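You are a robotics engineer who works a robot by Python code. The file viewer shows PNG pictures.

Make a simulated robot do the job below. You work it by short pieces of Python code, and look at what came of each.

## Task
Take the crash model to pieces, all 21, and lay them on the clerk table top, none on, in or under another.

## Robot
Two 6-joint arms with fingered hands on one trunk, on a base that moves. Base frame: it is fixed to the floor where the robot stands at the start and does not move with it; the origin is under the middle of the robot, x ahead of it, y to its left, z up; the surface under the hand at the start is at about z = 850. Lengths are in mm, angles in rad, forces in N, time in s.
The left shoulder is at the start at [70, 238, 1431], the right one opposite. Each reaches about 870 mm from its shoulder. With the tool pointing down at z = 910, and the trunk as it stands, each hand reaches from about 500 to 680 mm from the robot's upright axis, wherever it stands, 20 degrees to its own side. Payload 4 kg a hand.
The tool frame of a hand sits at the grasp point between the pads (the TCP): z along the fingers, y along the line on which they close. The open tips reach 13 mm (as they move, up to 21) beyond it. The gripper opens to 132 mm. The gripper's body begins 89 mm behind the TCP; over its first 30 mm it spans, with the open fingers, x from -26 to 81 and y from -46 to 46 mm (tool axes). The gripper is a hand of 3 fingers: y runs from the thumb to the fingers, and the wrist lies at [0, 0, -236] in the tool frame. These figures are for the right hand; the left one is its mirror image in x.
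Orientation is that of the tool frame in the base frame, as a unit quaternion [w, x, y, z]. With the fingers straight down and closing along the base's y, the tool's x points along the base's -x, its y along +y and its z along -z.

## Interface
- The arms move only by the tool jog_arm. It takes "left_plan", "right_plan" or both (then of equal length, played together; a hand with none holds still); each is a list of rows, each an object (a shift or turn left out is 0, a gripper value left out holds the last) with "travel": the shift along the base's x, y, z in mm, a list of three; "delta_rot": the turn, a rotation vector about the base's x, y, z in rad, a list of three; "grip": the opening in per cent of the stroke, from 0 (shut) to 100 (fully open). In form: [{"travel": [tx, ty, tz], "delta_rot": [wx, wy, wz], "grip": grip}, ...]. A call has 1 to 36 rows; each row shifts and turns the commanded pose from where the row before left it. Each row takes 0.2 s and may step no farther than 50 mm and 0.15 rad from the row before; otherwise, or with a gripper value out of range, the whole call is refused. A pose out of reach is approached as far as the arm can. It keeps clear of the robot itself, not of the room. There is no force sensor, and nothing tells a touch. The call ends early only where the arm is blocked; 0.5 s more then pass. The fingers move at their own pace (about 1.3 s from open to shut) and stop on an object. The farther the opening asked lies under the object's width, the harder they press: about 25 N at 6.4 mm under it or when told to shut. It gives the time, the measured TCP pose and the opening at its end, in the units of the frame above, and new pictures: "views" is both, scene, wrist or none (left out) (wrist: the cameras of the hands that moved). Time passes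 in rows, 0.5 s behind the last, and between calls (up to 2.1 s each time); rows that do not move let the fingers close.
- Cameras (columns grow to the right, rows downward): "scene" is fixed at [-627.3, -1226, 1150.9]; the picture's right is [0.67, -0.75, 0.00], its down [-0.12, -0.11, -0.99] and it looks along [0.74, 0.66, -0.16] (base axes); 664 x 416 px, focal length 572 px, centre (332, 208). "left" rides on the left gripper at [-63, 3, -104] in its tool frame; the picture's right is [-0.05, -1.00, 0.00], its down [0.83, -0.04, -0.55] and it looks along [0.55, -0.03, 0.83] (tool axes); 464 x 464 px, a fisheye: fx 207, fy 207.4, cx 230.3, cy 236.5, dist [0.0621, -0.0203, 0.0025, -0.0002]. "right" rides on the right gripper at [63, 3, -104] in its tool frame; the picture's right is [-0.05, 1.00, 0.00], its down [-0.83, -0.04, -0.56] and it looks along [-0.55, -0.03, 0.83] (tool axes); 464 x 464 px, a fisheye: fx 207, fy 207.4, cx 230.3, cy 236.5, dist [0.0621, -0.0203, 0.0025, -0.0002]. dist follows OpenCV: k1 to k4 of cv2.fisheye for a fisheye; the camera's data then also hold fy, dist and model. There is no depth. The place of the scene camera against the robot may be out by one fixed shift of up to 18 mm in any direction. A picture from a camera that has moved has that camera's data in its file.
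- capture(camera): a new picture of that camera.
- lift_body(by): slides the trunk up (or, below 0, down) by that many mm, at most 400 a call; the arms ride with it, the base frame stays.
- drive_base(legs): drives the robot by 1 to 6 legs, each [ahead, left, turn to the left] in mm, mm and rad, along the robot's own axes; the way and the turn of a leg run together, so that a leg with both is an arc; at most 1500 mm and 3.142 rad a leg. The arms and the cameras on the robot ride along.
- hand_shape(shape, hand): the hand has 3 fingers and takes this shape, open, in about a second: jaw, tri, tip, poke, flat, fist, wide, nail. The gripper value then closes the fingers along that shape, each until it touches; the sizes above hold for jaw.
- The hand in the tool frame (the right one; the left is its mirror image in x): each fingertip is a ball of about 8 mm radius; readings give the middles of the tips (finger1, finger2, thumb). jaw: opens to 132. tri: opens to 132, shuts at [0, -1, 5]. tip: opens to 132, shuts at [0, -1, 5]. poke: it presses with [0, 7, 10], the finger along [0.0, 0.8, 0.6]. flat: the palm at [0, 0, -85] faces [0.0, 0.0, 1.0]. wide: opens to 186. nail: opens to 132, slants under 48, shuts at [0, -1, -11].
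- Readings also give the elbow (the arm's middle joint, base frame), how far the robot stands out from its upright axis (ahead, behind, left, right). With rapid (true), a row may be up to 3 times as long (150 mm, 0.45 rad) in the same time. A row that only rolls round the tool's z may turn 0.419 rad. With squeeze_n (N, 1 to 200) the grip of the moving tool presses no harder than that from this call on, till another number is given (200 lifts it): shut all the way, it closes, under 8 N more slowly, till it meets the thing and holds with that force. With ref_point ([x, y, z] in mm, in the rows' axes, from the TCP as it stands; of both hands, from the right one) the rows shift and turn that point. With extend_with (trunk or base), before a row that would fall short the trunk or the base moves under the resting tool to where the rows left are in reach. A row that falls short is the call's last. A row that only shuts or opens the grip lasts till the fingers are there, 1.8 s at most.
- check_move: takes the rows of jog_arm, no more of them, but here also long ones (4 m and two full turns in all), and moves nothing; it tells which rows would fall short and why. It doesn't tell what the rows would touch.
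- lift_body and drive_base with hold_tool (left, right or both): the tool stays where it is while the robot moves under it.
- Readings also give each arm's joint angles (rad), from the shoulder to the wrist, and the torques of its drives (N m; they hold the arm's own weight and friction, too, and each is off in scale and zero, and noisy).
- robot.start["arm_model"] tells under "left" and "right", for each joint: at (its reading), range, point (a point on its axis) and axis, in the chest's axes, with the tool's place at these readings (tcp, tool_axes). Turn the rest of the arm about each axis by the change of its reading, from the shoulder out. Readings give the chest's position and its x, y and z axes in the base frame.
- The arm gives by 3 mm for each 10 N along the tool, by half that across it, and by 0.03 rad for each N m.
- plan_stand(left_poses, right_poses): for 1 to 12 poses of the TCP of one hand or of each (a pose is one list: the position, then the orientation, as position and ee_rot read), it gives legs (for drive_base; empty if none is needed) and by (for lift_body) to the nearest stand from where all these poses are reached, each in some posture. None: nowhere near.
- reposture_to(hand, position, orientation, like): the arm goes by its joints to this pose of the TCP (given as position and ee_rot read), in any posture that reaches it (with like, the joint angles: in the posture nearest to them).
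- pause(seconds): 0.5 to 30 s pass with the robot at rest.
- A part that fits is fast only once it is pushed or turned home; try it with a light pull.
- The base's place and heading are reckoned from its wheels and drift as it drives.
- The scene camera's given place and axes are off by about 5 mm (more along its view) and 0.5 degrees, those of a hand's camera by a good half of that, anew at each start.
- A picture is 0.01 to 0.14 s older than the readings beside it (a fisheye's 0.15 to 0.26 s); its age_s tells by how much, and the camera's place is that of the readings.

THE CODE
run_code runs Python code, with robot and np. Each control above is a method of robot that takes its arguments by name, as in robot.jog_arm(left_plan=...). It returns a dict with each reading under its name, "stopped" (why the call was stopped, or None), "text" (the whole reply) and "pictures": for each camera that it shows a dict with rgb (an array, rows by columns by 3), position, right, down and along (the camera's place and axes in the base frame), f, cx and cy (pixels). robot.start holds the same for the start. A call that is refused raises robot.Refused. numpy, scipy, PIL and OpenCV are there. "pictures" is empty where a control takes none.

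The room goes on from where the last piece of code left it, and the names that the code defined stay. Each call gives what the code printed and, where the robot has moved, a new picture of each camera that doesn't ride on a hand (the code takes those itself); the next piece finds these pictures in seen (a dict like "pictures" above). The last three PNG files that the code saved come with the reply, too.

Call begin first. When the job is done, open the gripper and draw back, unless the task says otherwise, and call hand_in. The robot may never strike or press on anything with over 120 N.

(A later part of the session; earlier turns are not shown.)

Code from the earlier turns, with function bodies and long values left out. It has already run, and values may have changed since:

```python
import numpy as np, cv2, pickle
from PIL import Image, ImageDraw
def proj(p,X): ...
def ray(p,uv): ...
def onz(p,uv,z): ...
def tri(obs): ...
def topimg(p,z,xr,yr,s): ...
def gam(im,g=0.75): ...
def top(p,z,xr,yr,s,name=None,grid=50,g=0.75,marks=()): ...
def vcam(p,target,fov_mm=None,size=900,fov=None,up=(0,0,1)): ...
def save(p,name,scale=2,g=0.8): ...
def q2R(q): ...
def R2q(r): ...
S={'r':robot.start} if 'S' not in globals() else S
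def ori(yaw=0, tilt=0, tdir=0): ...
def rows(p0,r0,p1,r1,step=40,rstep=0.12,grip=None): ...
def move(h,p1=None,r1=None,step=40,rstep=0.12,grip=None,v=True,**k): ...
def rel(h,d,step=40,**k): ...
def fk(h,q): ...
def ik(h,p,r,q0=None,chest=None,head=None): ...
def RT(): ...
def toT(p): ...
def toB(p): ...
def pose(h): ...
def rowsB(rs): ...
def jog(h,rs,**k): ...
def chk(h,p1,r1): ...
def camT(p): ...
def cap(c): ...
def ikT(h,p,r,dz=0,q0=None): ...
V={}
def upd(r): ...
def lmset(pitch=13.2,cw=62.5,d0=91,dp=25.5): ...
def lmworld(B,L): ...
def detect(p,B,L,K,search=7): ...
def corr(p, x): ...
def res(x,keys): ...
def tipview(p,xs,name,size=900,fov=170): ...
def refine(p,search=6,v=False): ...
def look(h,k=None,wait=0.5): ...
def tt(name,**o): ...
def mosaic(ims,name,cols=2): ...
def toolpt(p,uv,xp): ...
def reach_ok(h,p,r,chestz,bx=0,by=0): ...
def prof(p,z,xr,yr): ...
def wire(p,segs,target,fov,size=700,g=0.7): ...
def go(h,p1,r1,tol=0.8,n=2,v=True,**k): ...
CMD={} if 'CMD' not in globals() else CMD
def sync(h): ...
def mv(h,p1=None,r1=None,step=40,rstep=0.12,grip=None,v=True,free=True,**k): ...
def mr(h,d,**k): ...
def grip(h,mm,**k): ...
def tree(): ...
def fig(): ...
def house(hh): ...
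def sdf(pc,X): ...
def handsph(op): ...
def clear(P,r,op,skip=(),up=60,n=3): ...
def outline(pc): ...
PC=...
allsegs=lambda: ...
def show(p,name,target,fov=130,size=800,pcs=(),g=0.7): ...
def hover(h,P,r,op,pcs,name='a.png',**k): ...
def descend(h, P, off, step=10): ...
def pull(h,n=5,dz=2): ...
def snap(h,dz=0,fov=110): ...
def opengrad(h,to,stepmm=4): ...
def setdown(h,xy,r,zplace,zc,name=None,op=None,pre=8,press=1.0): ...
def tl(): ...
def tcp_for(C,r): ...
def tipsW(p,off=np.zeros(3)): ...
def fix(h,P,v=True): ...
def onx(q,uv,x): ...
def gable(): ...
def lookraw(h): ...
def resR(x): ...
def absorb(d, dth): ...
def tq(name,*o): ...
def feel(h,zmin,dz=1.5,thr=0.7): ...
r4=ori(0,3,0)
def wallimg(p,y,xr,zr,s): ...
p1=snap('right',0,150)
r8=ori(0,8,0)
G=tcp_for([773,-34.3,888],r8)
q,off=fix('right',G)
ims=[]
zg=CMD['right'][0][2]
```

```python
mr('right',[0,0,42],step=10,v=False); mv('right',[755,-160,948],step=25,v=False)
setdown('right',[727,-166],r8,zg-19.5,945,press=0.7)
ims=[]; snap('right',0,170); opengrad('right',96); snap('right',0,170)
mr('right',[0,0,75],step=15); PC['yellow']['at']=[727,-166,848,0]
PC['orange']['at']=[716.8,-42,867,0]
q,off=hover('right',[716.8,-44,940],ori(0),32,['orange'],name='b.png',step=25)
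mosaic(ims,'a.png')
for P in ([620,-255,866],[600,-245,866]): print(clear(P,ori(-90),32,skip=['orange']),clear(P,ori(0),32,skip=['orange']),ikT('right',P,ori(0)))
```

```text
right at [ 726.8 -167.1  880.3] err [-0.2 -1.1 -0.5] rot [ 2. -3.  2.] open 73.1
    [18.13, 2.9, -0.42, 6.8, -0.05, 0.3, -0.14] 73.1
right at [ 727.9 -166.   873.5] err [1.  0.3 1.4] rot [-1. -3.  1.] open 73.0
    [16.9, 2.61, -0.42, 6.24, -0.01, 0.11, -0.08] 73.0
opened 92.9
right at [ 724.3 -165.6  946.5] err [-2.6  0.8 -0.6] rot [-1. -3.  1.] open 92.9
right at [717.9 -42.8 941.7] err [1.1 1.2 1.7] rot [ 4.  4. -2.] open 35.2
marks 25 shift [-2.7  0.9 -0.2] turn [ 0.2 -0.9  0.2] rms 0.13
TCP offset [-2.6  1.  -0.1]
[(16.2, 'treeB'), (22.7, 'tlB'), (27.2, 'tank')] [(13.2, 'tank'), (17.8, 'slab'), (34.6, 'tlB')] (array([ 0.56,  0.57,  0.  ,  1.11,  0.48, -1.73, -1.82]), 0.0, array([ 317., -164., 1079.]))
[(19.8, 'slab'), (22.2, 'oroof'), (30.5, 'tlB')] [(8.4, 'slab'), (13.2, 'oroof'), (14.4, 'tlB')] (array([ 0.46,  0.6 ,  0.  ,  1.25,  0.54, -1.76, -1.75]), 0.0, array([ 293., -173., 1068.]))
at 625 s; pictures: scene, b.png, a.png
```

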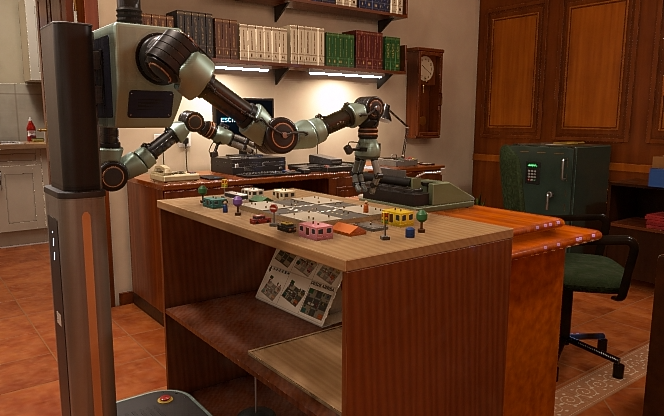

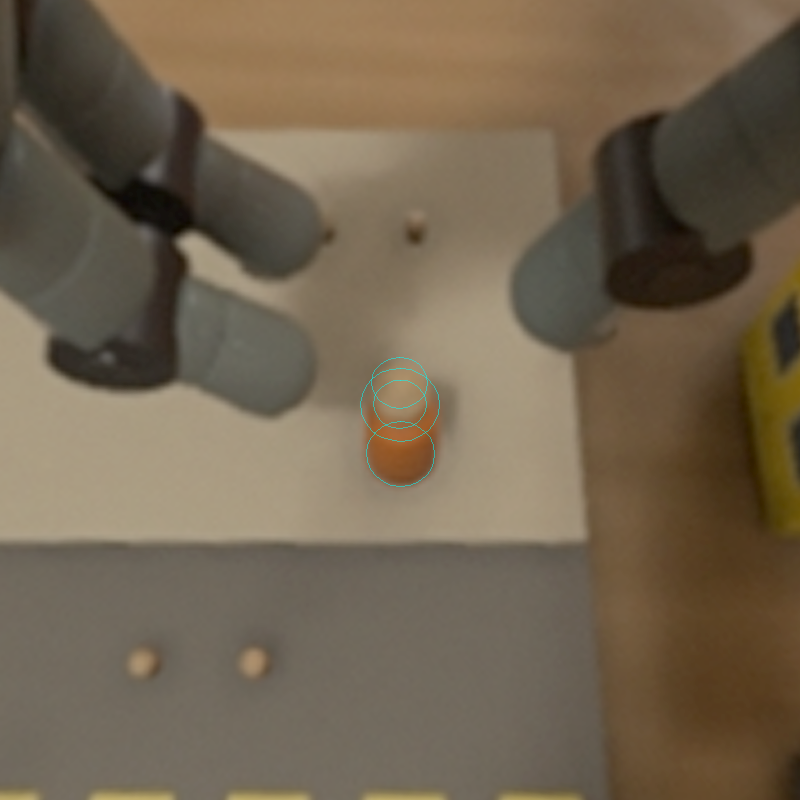

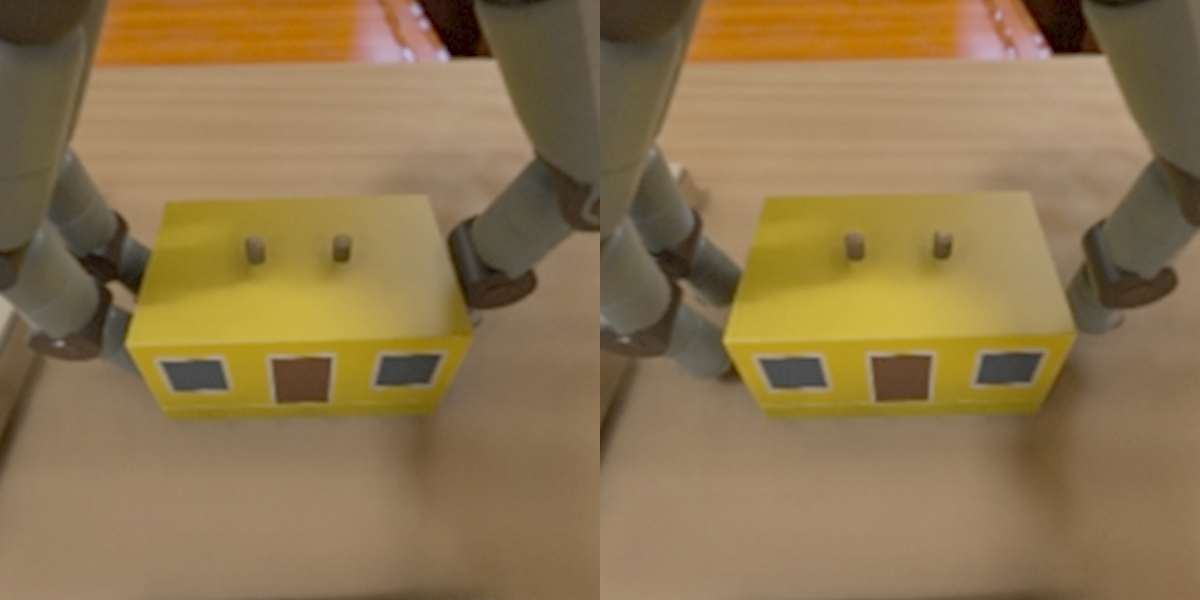

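```python
G=np.array([716.7,-44.3,885.3]); descend('right',G+[0,0,4],off); q,off=fix('right',G+[0,0,2]); q,off=fix('right',G)
ims=[]; snap('right',0,80); grip('right',4,squeeze_n=16); snap('right',0,80); zg=CMD['right'][0][2]
pull('right',6,2); snap('right',0,80)
ims.append(gam(vcam(cap('scene'),[717,-42,895],160,600)['rgb'],0.7))
mosaic(ims,'a.png'); print(zg)
```

```text
right at [720.  -46.2 889.4] err [ 0.8 -1.5 -0.5] rot [ 3.  2. -0.] open 31.1
marks 20 shift [-0.9  0.7 -0.5] turn [ 0.2 -1.2  0.2] rms 0.16
left to go [-2.5  1.2 -1.7]
marks 20 shift [-0.6 -0.4  0.3] turn [ 0.7 -2.1 -0.9] rms 0.16
left to go [-1.8  0.7 -4.5]
opening 8.1 [[12.1, 11.3, 5.1], [-11.6, 10.3, 4.3], [0.1, -10.4, 2.7]]
    [715.78 -45.2  886.4 ] [17.9, 0.11, -0.4, 6.8, 0.22, 0.05, -0.09]
    [ 0.2 -0.9  0.4] [18.72, -0.69, -0.38, 6.77, 0.21, 0.15, -0.1] 8.1 [[12.4, 9.5, 2.8], [-11.6, 10.3, 4.3], [-1.1, -10.1, 2.4]]
    [ 0.8 -0.8  0.2] [18.27, 0.74, -0.37, 6.66, 0.06, 0.03, -0.1] 7.5 [[12.4, 9.5, 2.8], [-11.5, 9.6, 5.4], [-1.1, -10.1, 2.4]]
    [ 0.9 -1.  -1.1] [18.55, -0.23, -0.42, 6.6, 0.03, 0.15, -0.1] 6.5 [[12.3, 10.7, 4.7], [-11.5, 9.6, 5.4], [-1.1, -10.1, 2.4]]
    [ 1.5 -1.1 -0.1] [17.64, 0.76, -0.38, 6.75, 0.06, -0.04, -0.07] 6.9 [[12.3, 10.7, 4.7], [-11.8, 9.7, 4.5], [-1.1, -10.1, 2.4]]
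    [ 0.1  0.3 -0.1] [17.71, 0.11, -0.4, 6.73, 0.09, -0.02, -0.05] 6.6 [[12.3, 10.7, 4.7], [-11.8, 9.7, 4.5], [0.1, -11.1, 4.2]]
    [-1.  -0.5 -1.5] [17.42, 0.81, -0.44, 6.65, 0.07, -0.03, -0.1] 6.7 [[12.3, 10.7, 4.7], [-11.8, 9.7, 4.5], [0.1, -11.1, 4.2]]
884.798312520634
at 635 s; pictures: scene, a.png
```

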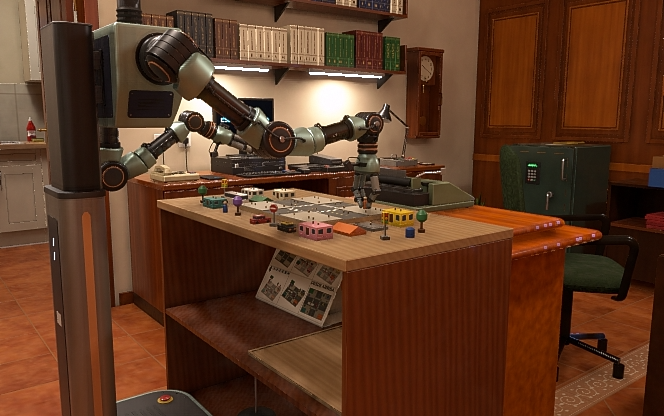

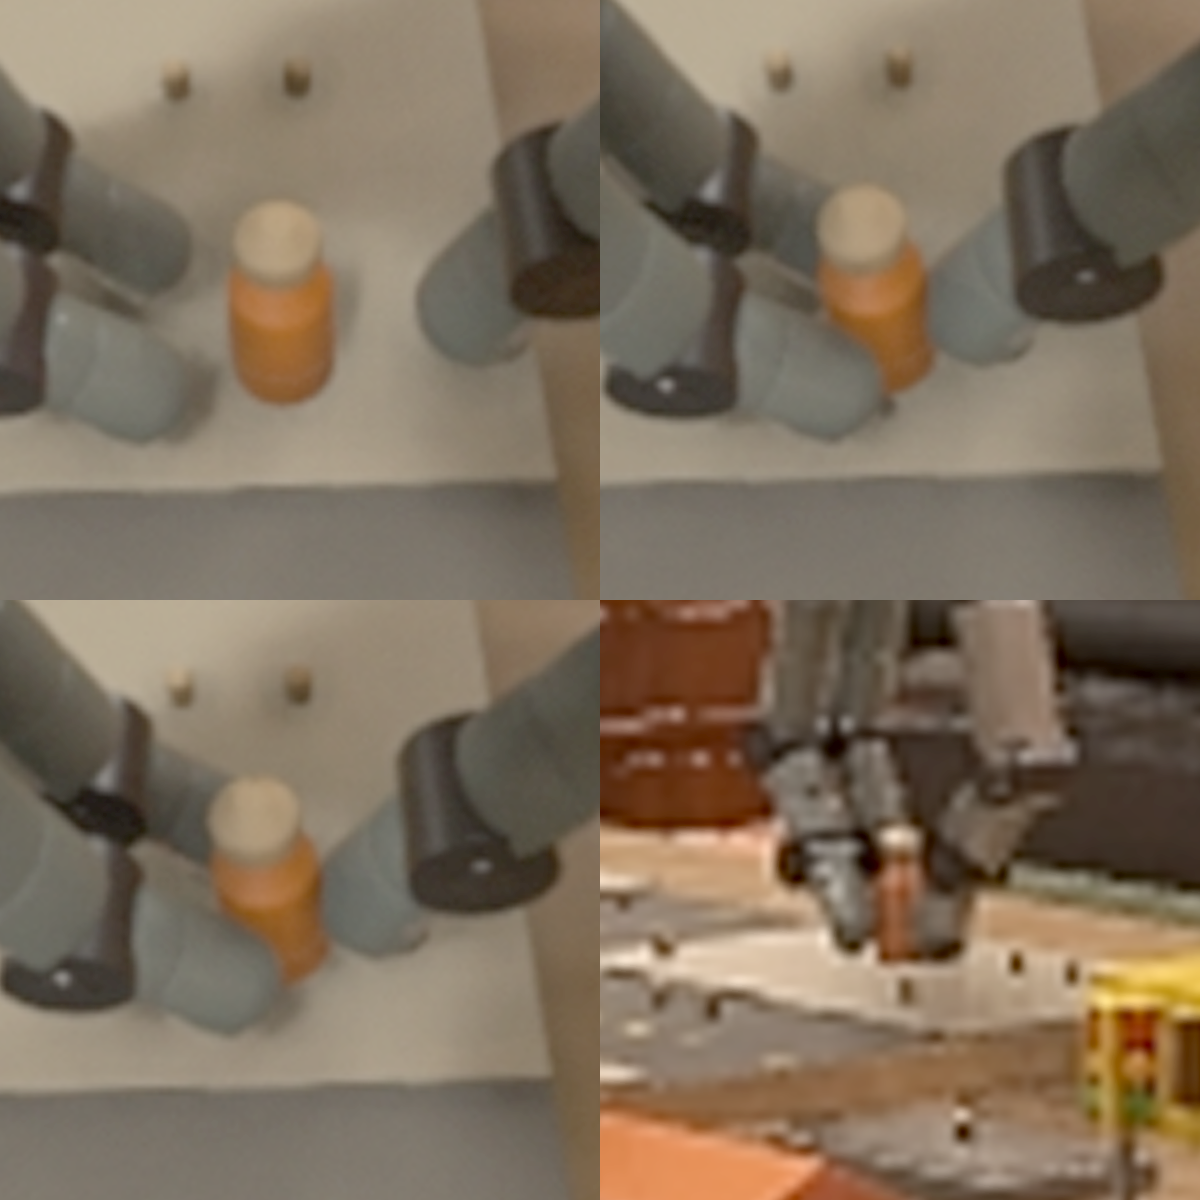

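```python
mr('right',[0,0,25],step=8,v=False); mv('right',[660,-44,922],step=15)
upd(robot.lift_body(by=140,hold_tool='right')); sync('right'); sync('left'); print(pose('right')[0],toT(S['r']['chest position']))
print(clear([462,-280,866],ori(0),32,skip=['orange']),chk('right',[462,-280,935],ori(0)),chk('right',[462,-280,866],ori(0)))
mv('right',[560,-130,950],ori(0),step=15,v=False); mv('right',[470,-240,950],step=15,v=False)
ims=[]; snap('right',0,80)
mv('right',[462,-280,950],step=15,v=False); mv('right',[462,-280,872],step=12)
feel('right',864,thr=0.6); snap('right',0,80)
opengrad('right',34); snap('right',0,80)
mosaic(ims,'a.png')
```

```text
right at [658.2 -44.8 920.4] err [-1.8 -0.8 -1.6] rot [-0. -1. -2.] open 6.7
[660.47 -43.13 921.6 ] [  83.41  246.96 1429.5 ]
[(24.6, 'pink'), (46.4, 'oroof'), (80.2, 'tlB')] every row is in reach every row is in reach
right at [ 462.  -277.5  872.8] err [-0.   2.5  0.8] rot [-1. -3. -0.] open 6.7
    870.7 870.5 [6.42, 9.16, -0.42, 4.39, -0.06, 0.12, -0.1]
    869.2 869.3 [6.59, 9.07, -0.41, 4.34, -0.05, 0.13, -0.11]
    867.7 867.7 [6.53, 9.24, -0.3, 4.33, -0.05, 0.11, -0.14]
    866.2 867.0 [6.4, 9.34, -0.41, 4.55, -0.01, 0.11, -0.11]
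    864.7 866.5 [5.1, 7.81, -0.38, 3.5, 0.15, -0.13, -0.11]
opened 32.7
at 653 s; pictures: scene, a.png
```

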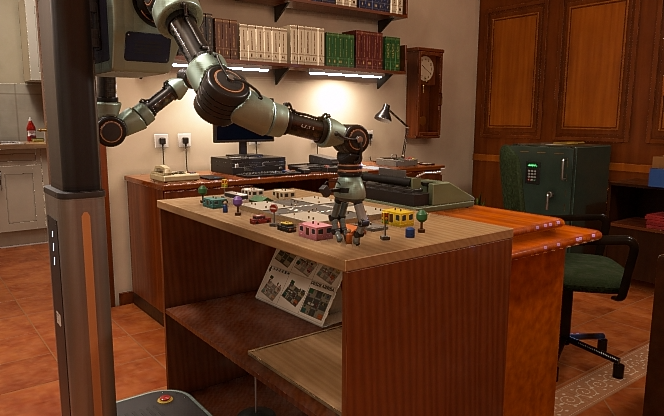

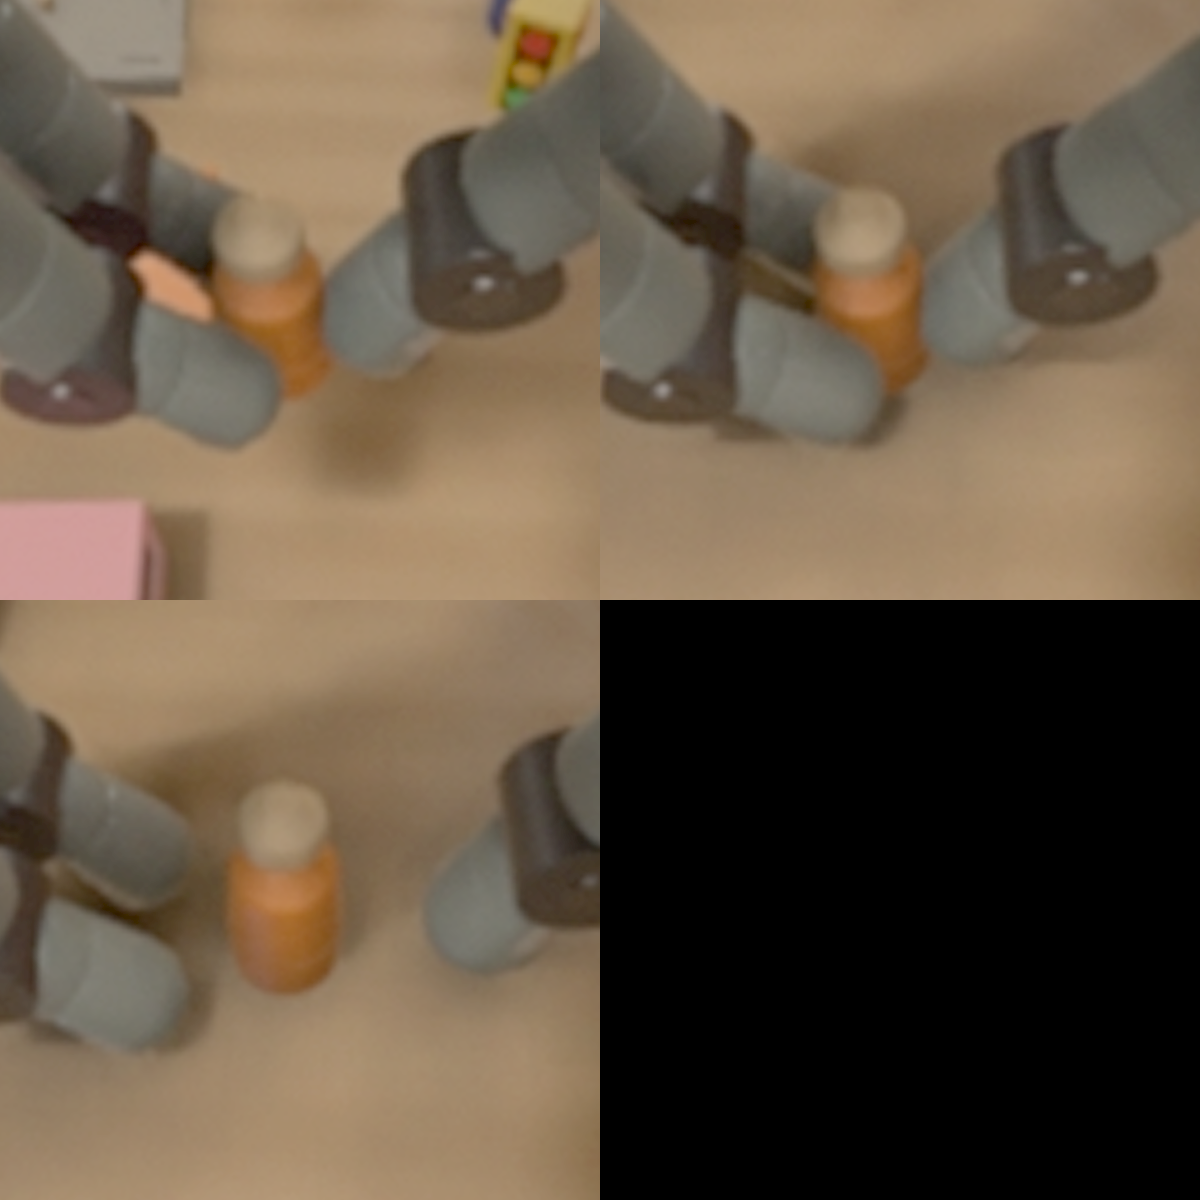

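```python
mr('right',[0,0,95],step=15); PC['orange']['at']=[462,-277,848,0]
upd(robot.lift_body(by=55)); sync('right'); sync('left')
mv('right',[620,-80,1080],ori(0,15,0),grip=100,v=False)
mv('right',[640,0,1150],ori(0,15,0)); pr=look('right'); qr,_=refine(pr,v=True)
mv('left',[640,480,1200],ori(-180,40,0),grip=100,v=False); mv('left',[660,450,1160],ori(-180,15,0)); pl=look('left'); ql,_=refine(pl,v=True)
top(qr,850,(340,960),(-400,300),1.7,'a.png',grid=0); top(ql,850,(340,960),(0,710),1.7,'b.png',grid=0)
ps=cap('scene'); Image.fromarray(ps['rgb'][165:275,180:450]).resize((1620,660),Image.LANCZOS).save('c.png')
```

```text
right at [ 462.6 -278.7  961. ] err [0.6 0.6 1.3] rot [-3. -2. -0.] open 33.0
right at [ 641.    -0.5 1148.1] err [ 1.  -0.5 -1.9] rot [-3.  2. -0.] open 130.8
marks 43 shift [-0.5  0.4 -1.5] turn [ 0.5 -1.5  1.7] rms 0.12
left at [ 658.5  449.8 1160.6] err [-1.5 -0.2  0.6] rot [-5. -5. -0.] open 131.8
marks 39 shift [-0.9 -1.9 -0.3] turn [ 2.7 -0.7  0.8] rms 0.09
at 664 s; pictures: scene, a.png, b.png, c.png
```

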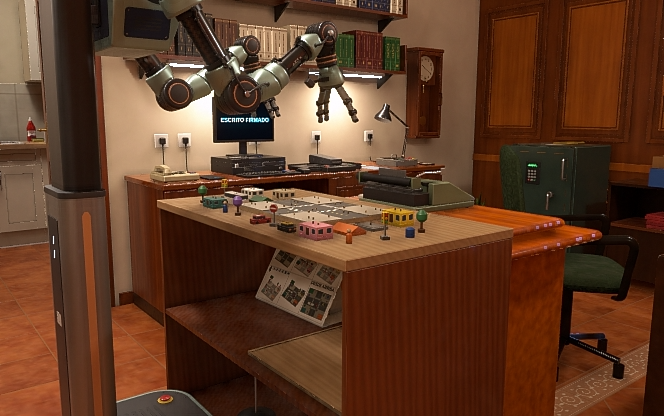

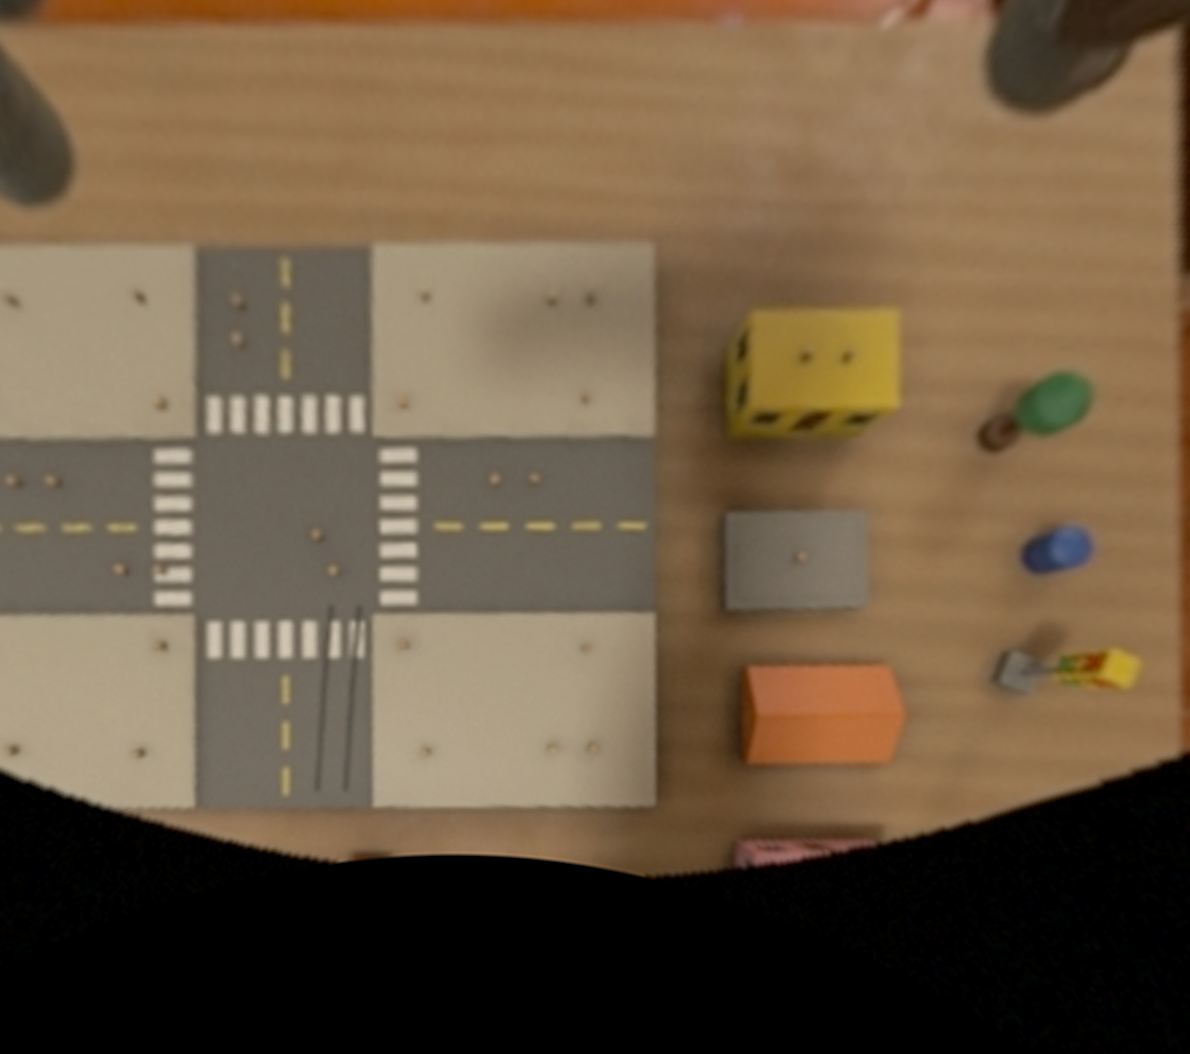

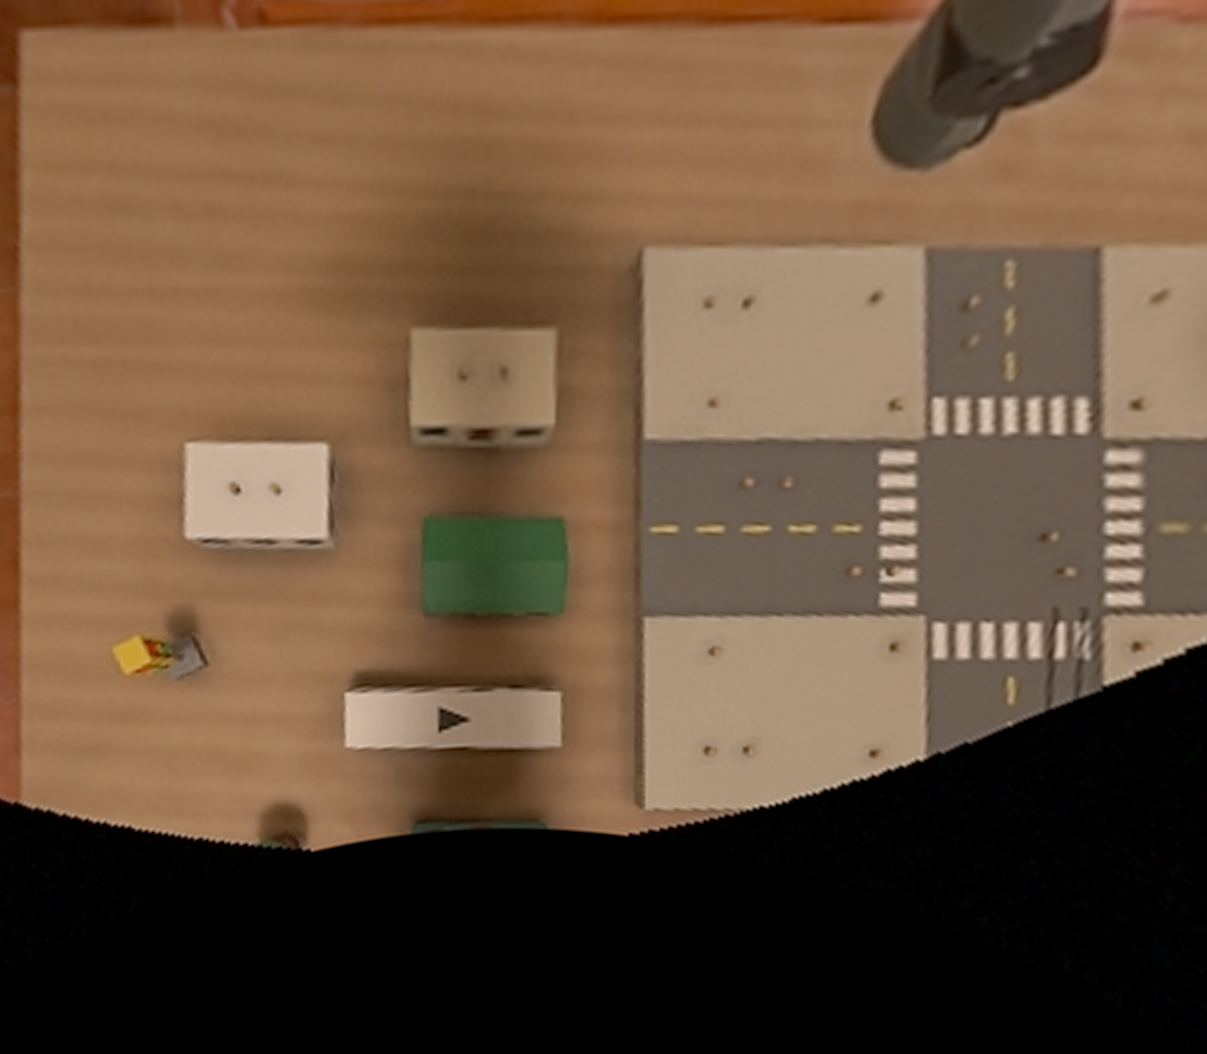

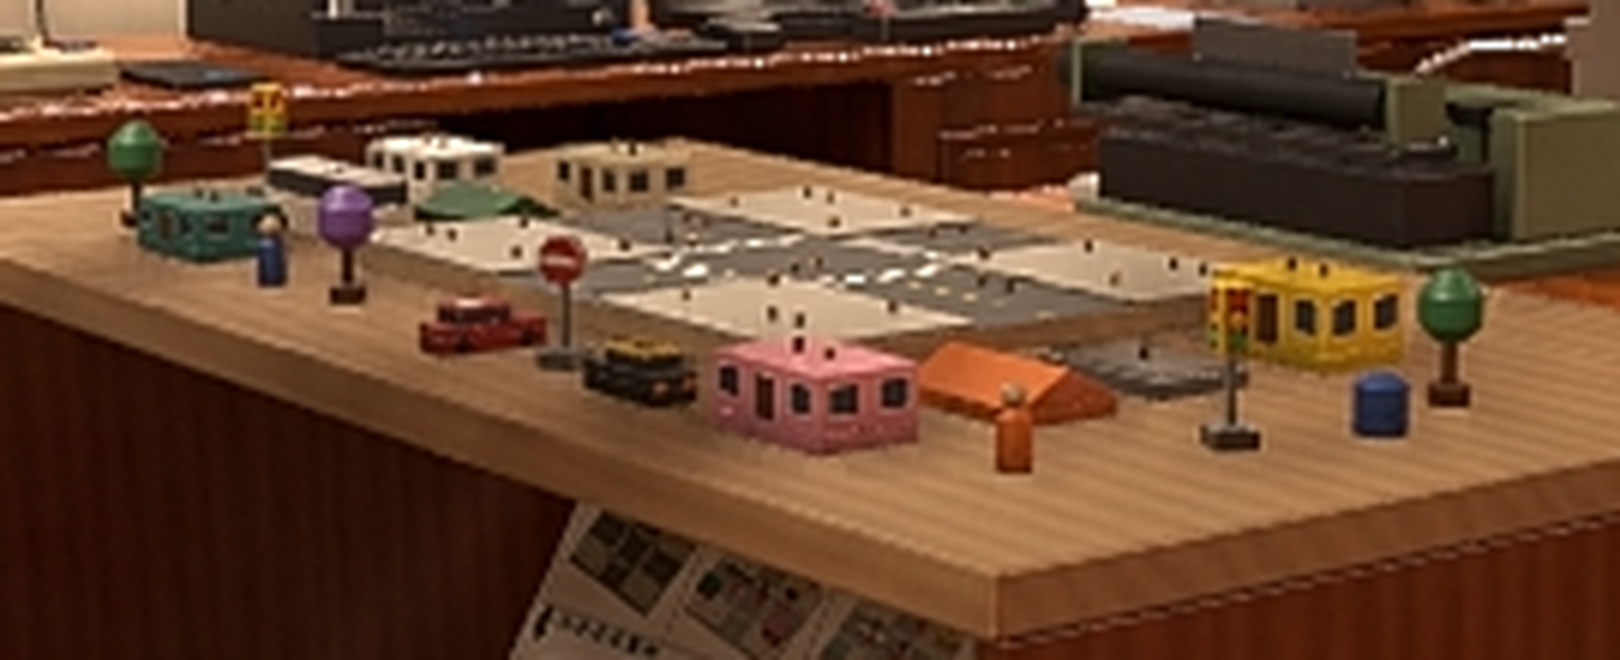

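```python
top(V['a'],0,(-1500,500),(-1000,1400),0.45,'a.png',grid=200)
ps=cap('scene')
for uv in [(256,296),(322,327),(343,272)]: print(onz(ps,uv,520),onz(ps,uv,560))
print(toT(S['r']['chest position']),S['r']['stands out'])
```

```text
[587.39 392.75 520.  ] [525.52 284.08 560.  ]
[593.48   7.34 520.  ] [531.22 -76.9  560.  ]
[1029.75  451.83  520.  ] [939.83 339.41 560.  ]
[  85.08  245.76 1484.3 ] [602.0, 257.0, 298.0, 334.0]
at 664 s; pictures: a.png
```

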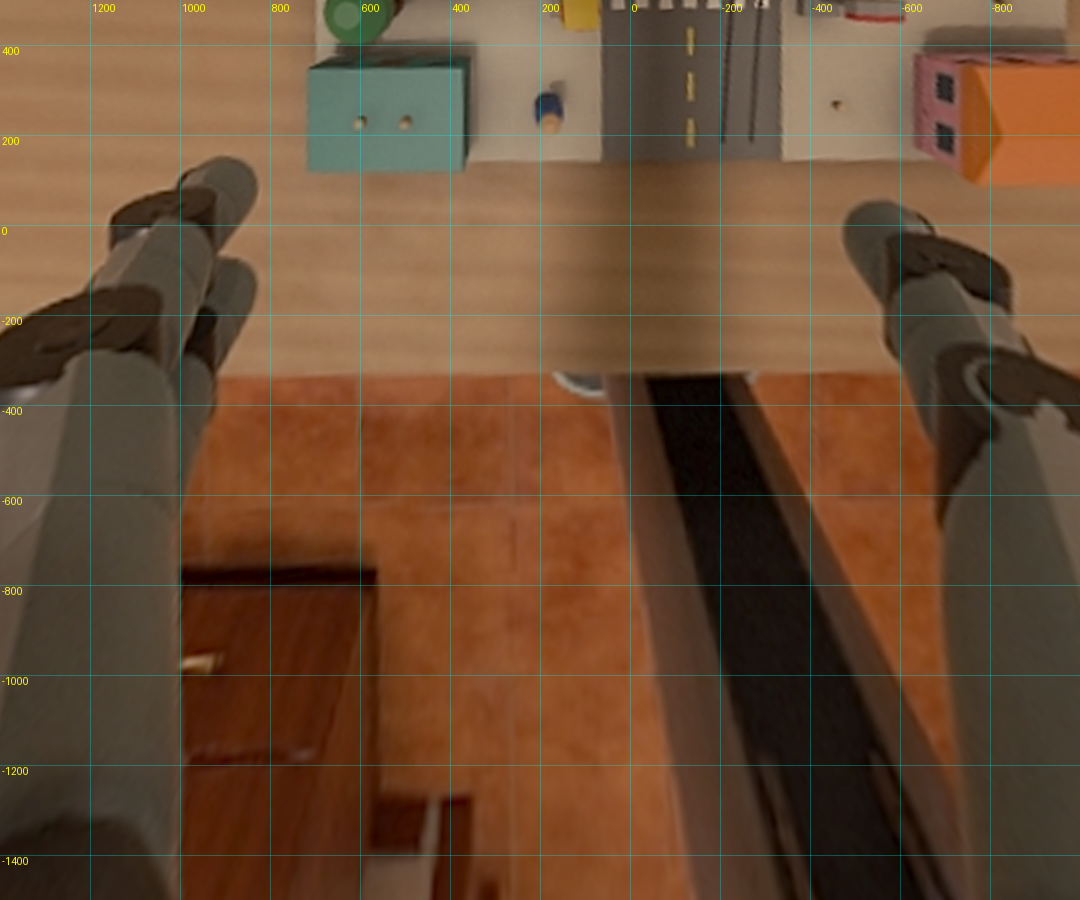

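```python
mv('right',[540,5,1090],ori(0,25,0),v=False)
mv('left',[620,480,1120],ori(-180,15,0),v=False); mv('left',[620,480,1050],ori(-180,0,0),v=False); mv('left',[620,480,1050],ori(-90,0,0),rstep=0.14,v=False); mv('left',[620,480,1050],ori(0,0,0),rstep=0.14,v=False)
mv('left',[560,480,1090],ori(0,25,0))
pl=look('left'); save(pl,'b.png')
r=upd(robot.drive_base(legs=[[-120,0,0],[-290,-275,0]])); upd(robot.pause(seconds=0.5)); sync('left'); sync('right')
print(toT(S['r']['chest position']),pose('left')[0],pose('right')[0],S['r']['stands out'])
```

```text
left at [ 560.2  481.5 1089.5] err [ 0.2  1.5 -0.5] rot [-4.  1. -3.] open 131.8
[-328.5   -28.72 1486.5 ] [ 148.47  202.68 1091.5 ] [ 128.23 -273.77 1089.7 ] [505.0, 264.0, 318.0, 328.0]
at 680 s; pictures: scene, b.png
```

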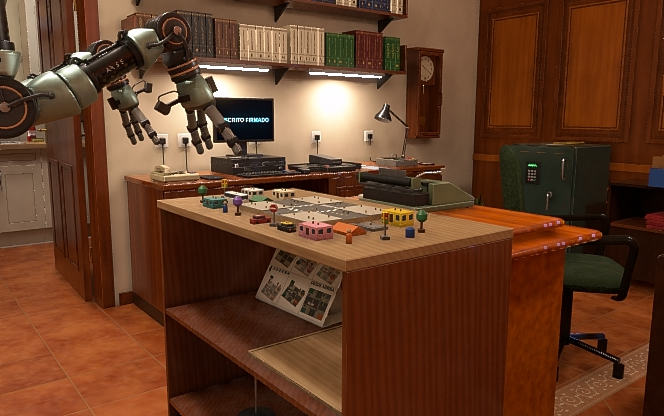

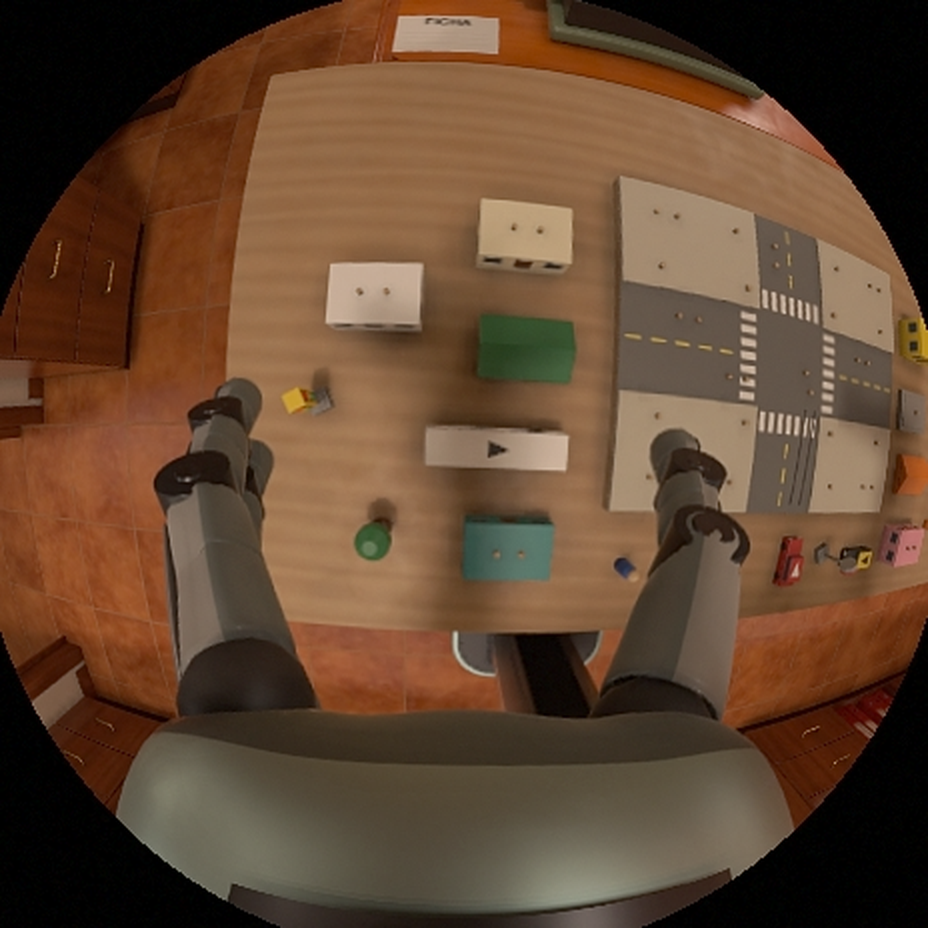

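```python
upd(robot.lift_body(by=-400)); upd(robot.lift_body(by=-100)); sync('left'); sync('right'); print(toT(S['r']['chest position']),pose('left')[0],pose('right')[0])
print(ikT('left',[300,200,700],ori(0,85,0)),chk('left',[300,200,700],ori(0,85,0)))
mv('left',[220,200,660],ori(0,60,0),v=False)
mv('left',[310,200,700],ori(0,88,0),step=25)
pl=look('left'); save(pl,'b.png')
Image.fromarray(gam(vcam(pl,[650,200,650],480,1200)['rgb'],0.6)).save('a.png')
```

```text
[-329.72  -28.24  986.5 ] [148.72 204.05 591.3 ] [ 128.35 -272.83  589.8 ]
(array([-0.05, -0.03,  0.  ,  1.89, -0.02, -0.36,  1.56]), 0.0, array([-248.,  199.,  666.])) every row is in reach
left at [311.8 200.7 699.8] err [ 1.8  0.7 -0.2] rot [-2.  3. -5.] open 131.8
at 691 s; pictures: scene, b.png, a.png
```

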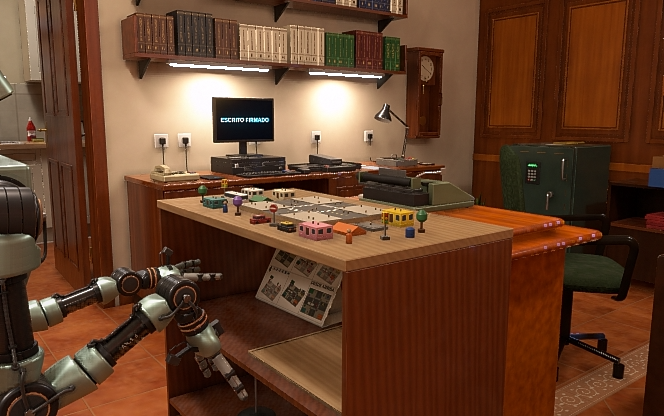

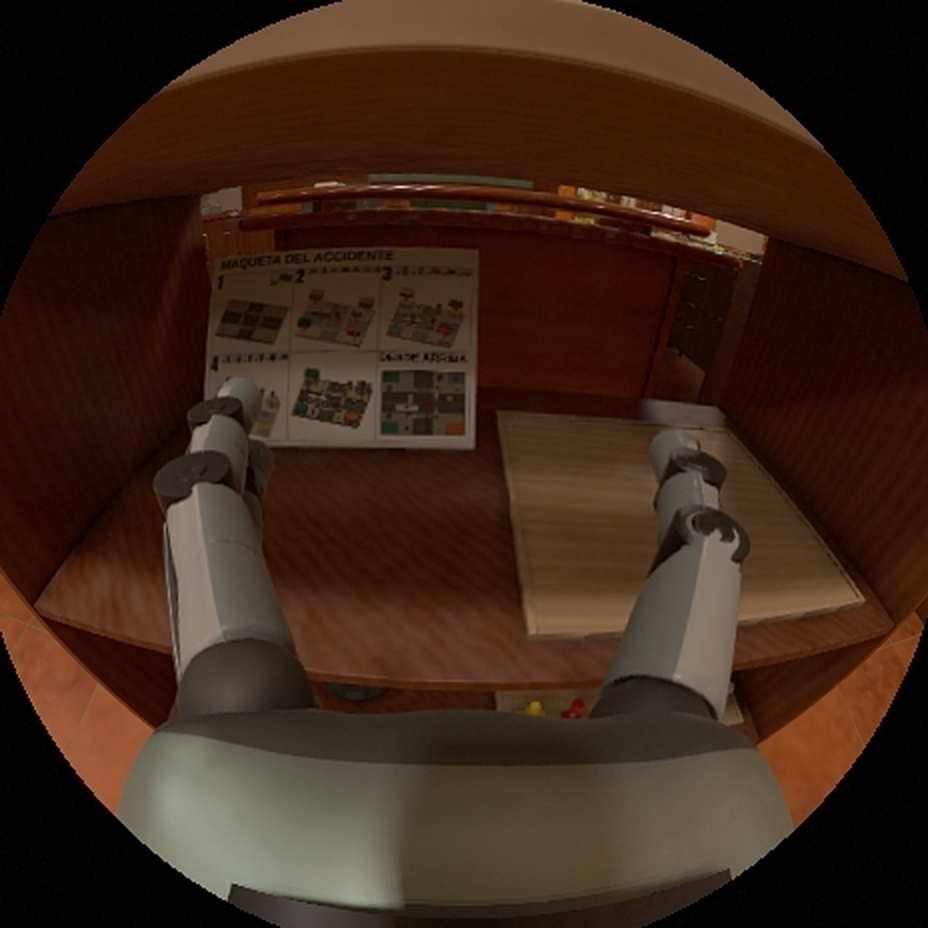

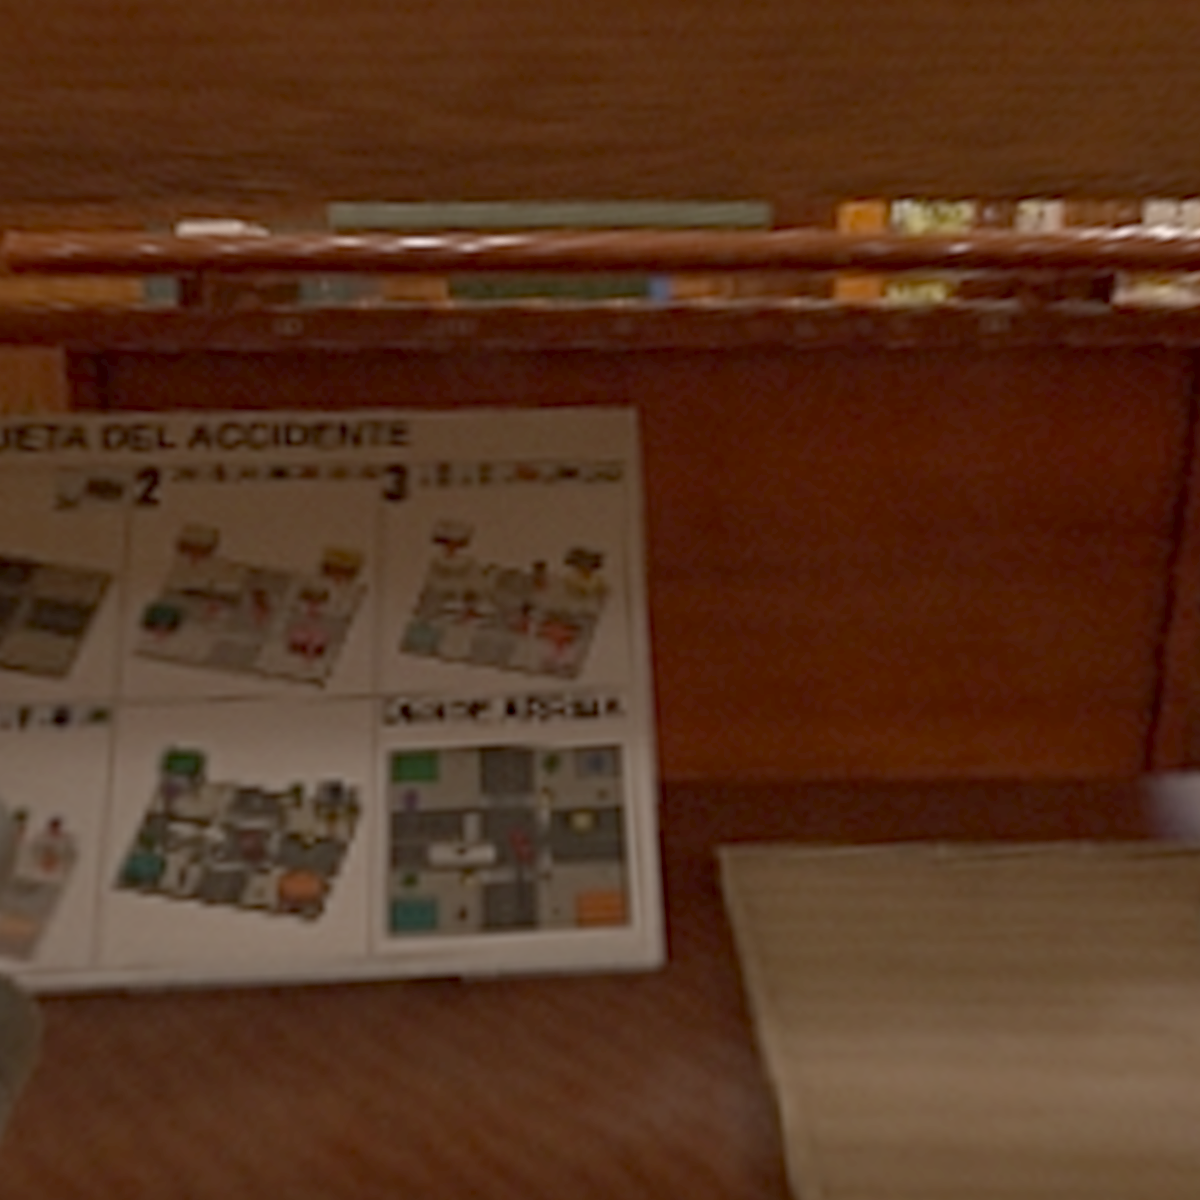

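```python
mv('left',[200,200,660],ori(0,60,0),v=False); mv('left',[150,203,600],ori(0,25,0),v=False)
upd(robot.lift_body(by=400)); upd(robot.lift_body(by=90)); sync('left'); sync('right')
mv('left',[260,170,1200],ori(0,65,0)); upd(robot.pause(seconds=2))
pl=look('left')
Image.fromarray(gam(vcam(pl,[600,155,850],1150,1400)['rgb'],0.7)[350:1150]).save('a.png')
mv('left',[150,203,1090],ori(0,25,0))
ps=cap('scene'); Image.fromarray(ps['rgb'][165:275,180:450]).resize((1620,660),Image.LANCZOS).save('c.png')
print(S['r']['left_opening'],S['r']['right_opening'],pose('right')[0])
```

```text
!! fell short or off; resynced
left at [ 227.4  179.7 1165.8] err [-32.6   9.7 -34.2] rot [  2. 219.  -1.] open 131.8
Traceback (most recent call last):
  File "code94", line 4, in <module>
    mv('left',[260,170,1200],ori(0,65,0)); upd(robot.pause(seconds=2))
    ~~^^^^^^^^^^^^^^^^^^^^^^^^^^^^^^^^^^^
RuntimeError: move fell short
at 703 s; pictures: scene
```

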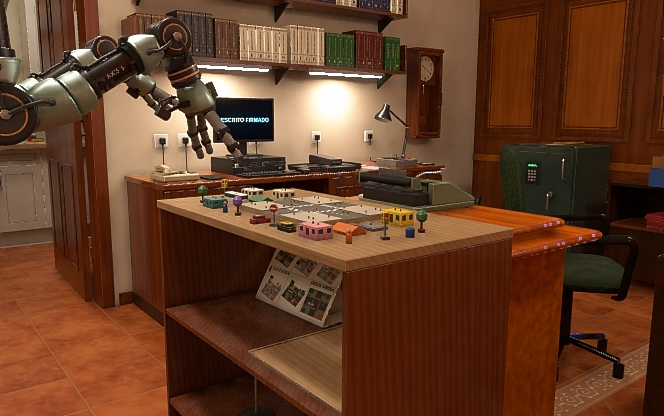

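```python
mv('left',[270,215,1190],ori(0,65,0)); upd(robot.pause(seconds=2))
pl=look('left')
Image.fromarray(gam(vcam(pl,[560,160,850],1400,1500)['rgb'],0.7)[380:1130]).save('a.png')
mv('left',[150,210,1090],ori(0,25,0))
ps=cap('scene'); Image.fromarray(ps['rgb'][165:275,180:450]).resize((1620,660),Image.LANCZOS).save('c.png')
print(S['r']['left_opening'],S['r']['right_opening'],pose('right')[0])
```

```text
left at [ 270.9  213.8 1189.3] err [ 0.9 -1.2 -0.7] rot [-4. -6. -3.] open 131.8
left at [ 148.4  210.5 1090.2] err [-1.6  0.5  0.2] rot [-2. -6. -1.] open 131.8
131.8 130.8 [ 128.18 -271.43 1079.9 ]
at 709 s; pictures: scene, a.png, c.png
```

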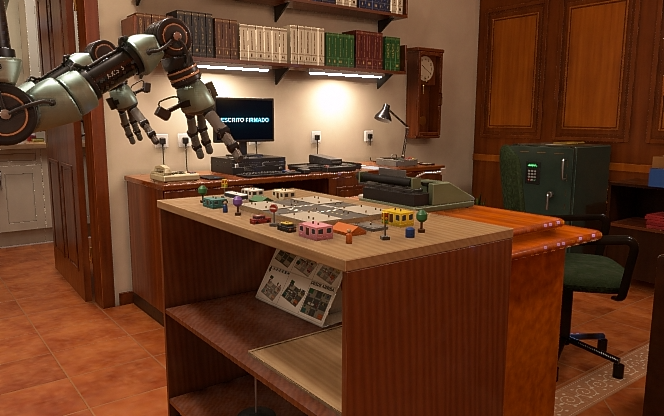

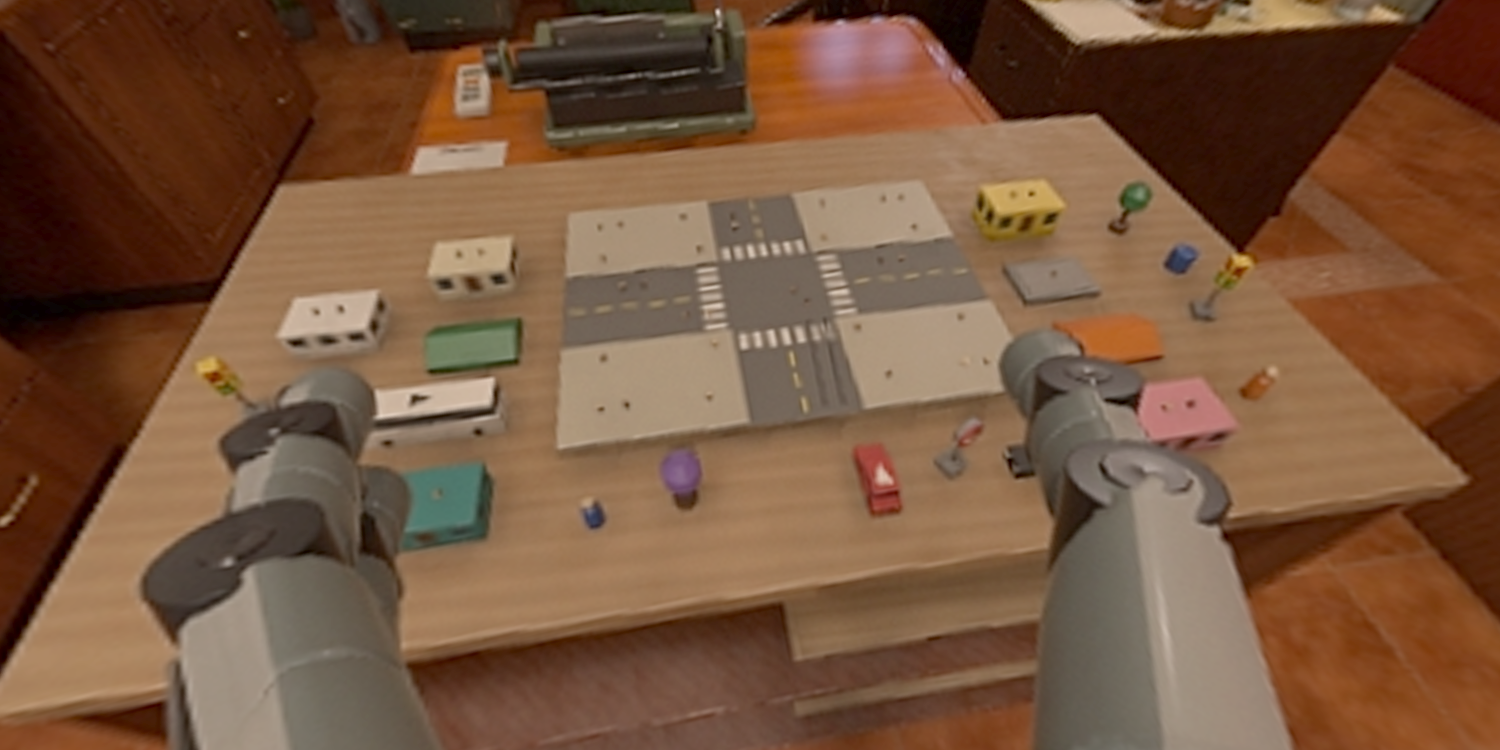

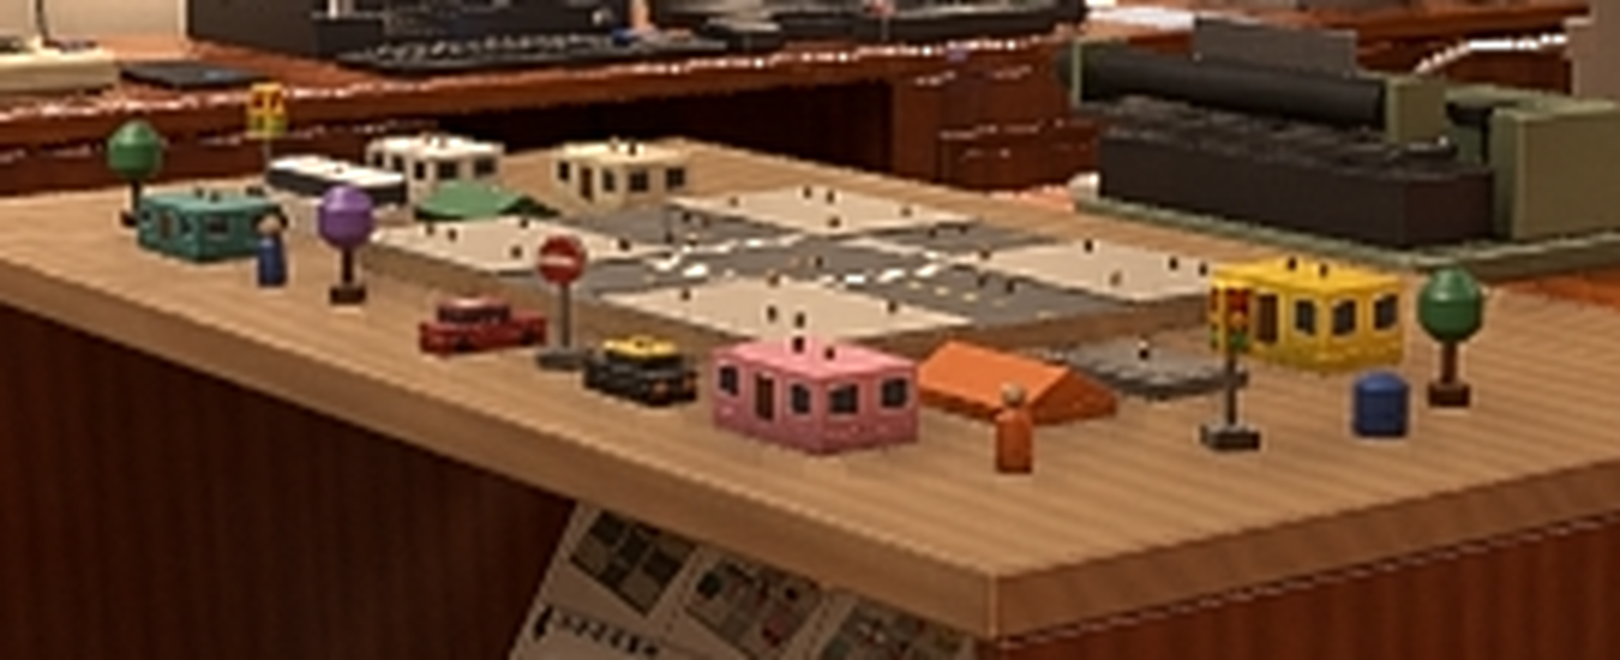

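Request:
hand_in()

```text
Handed in.
```

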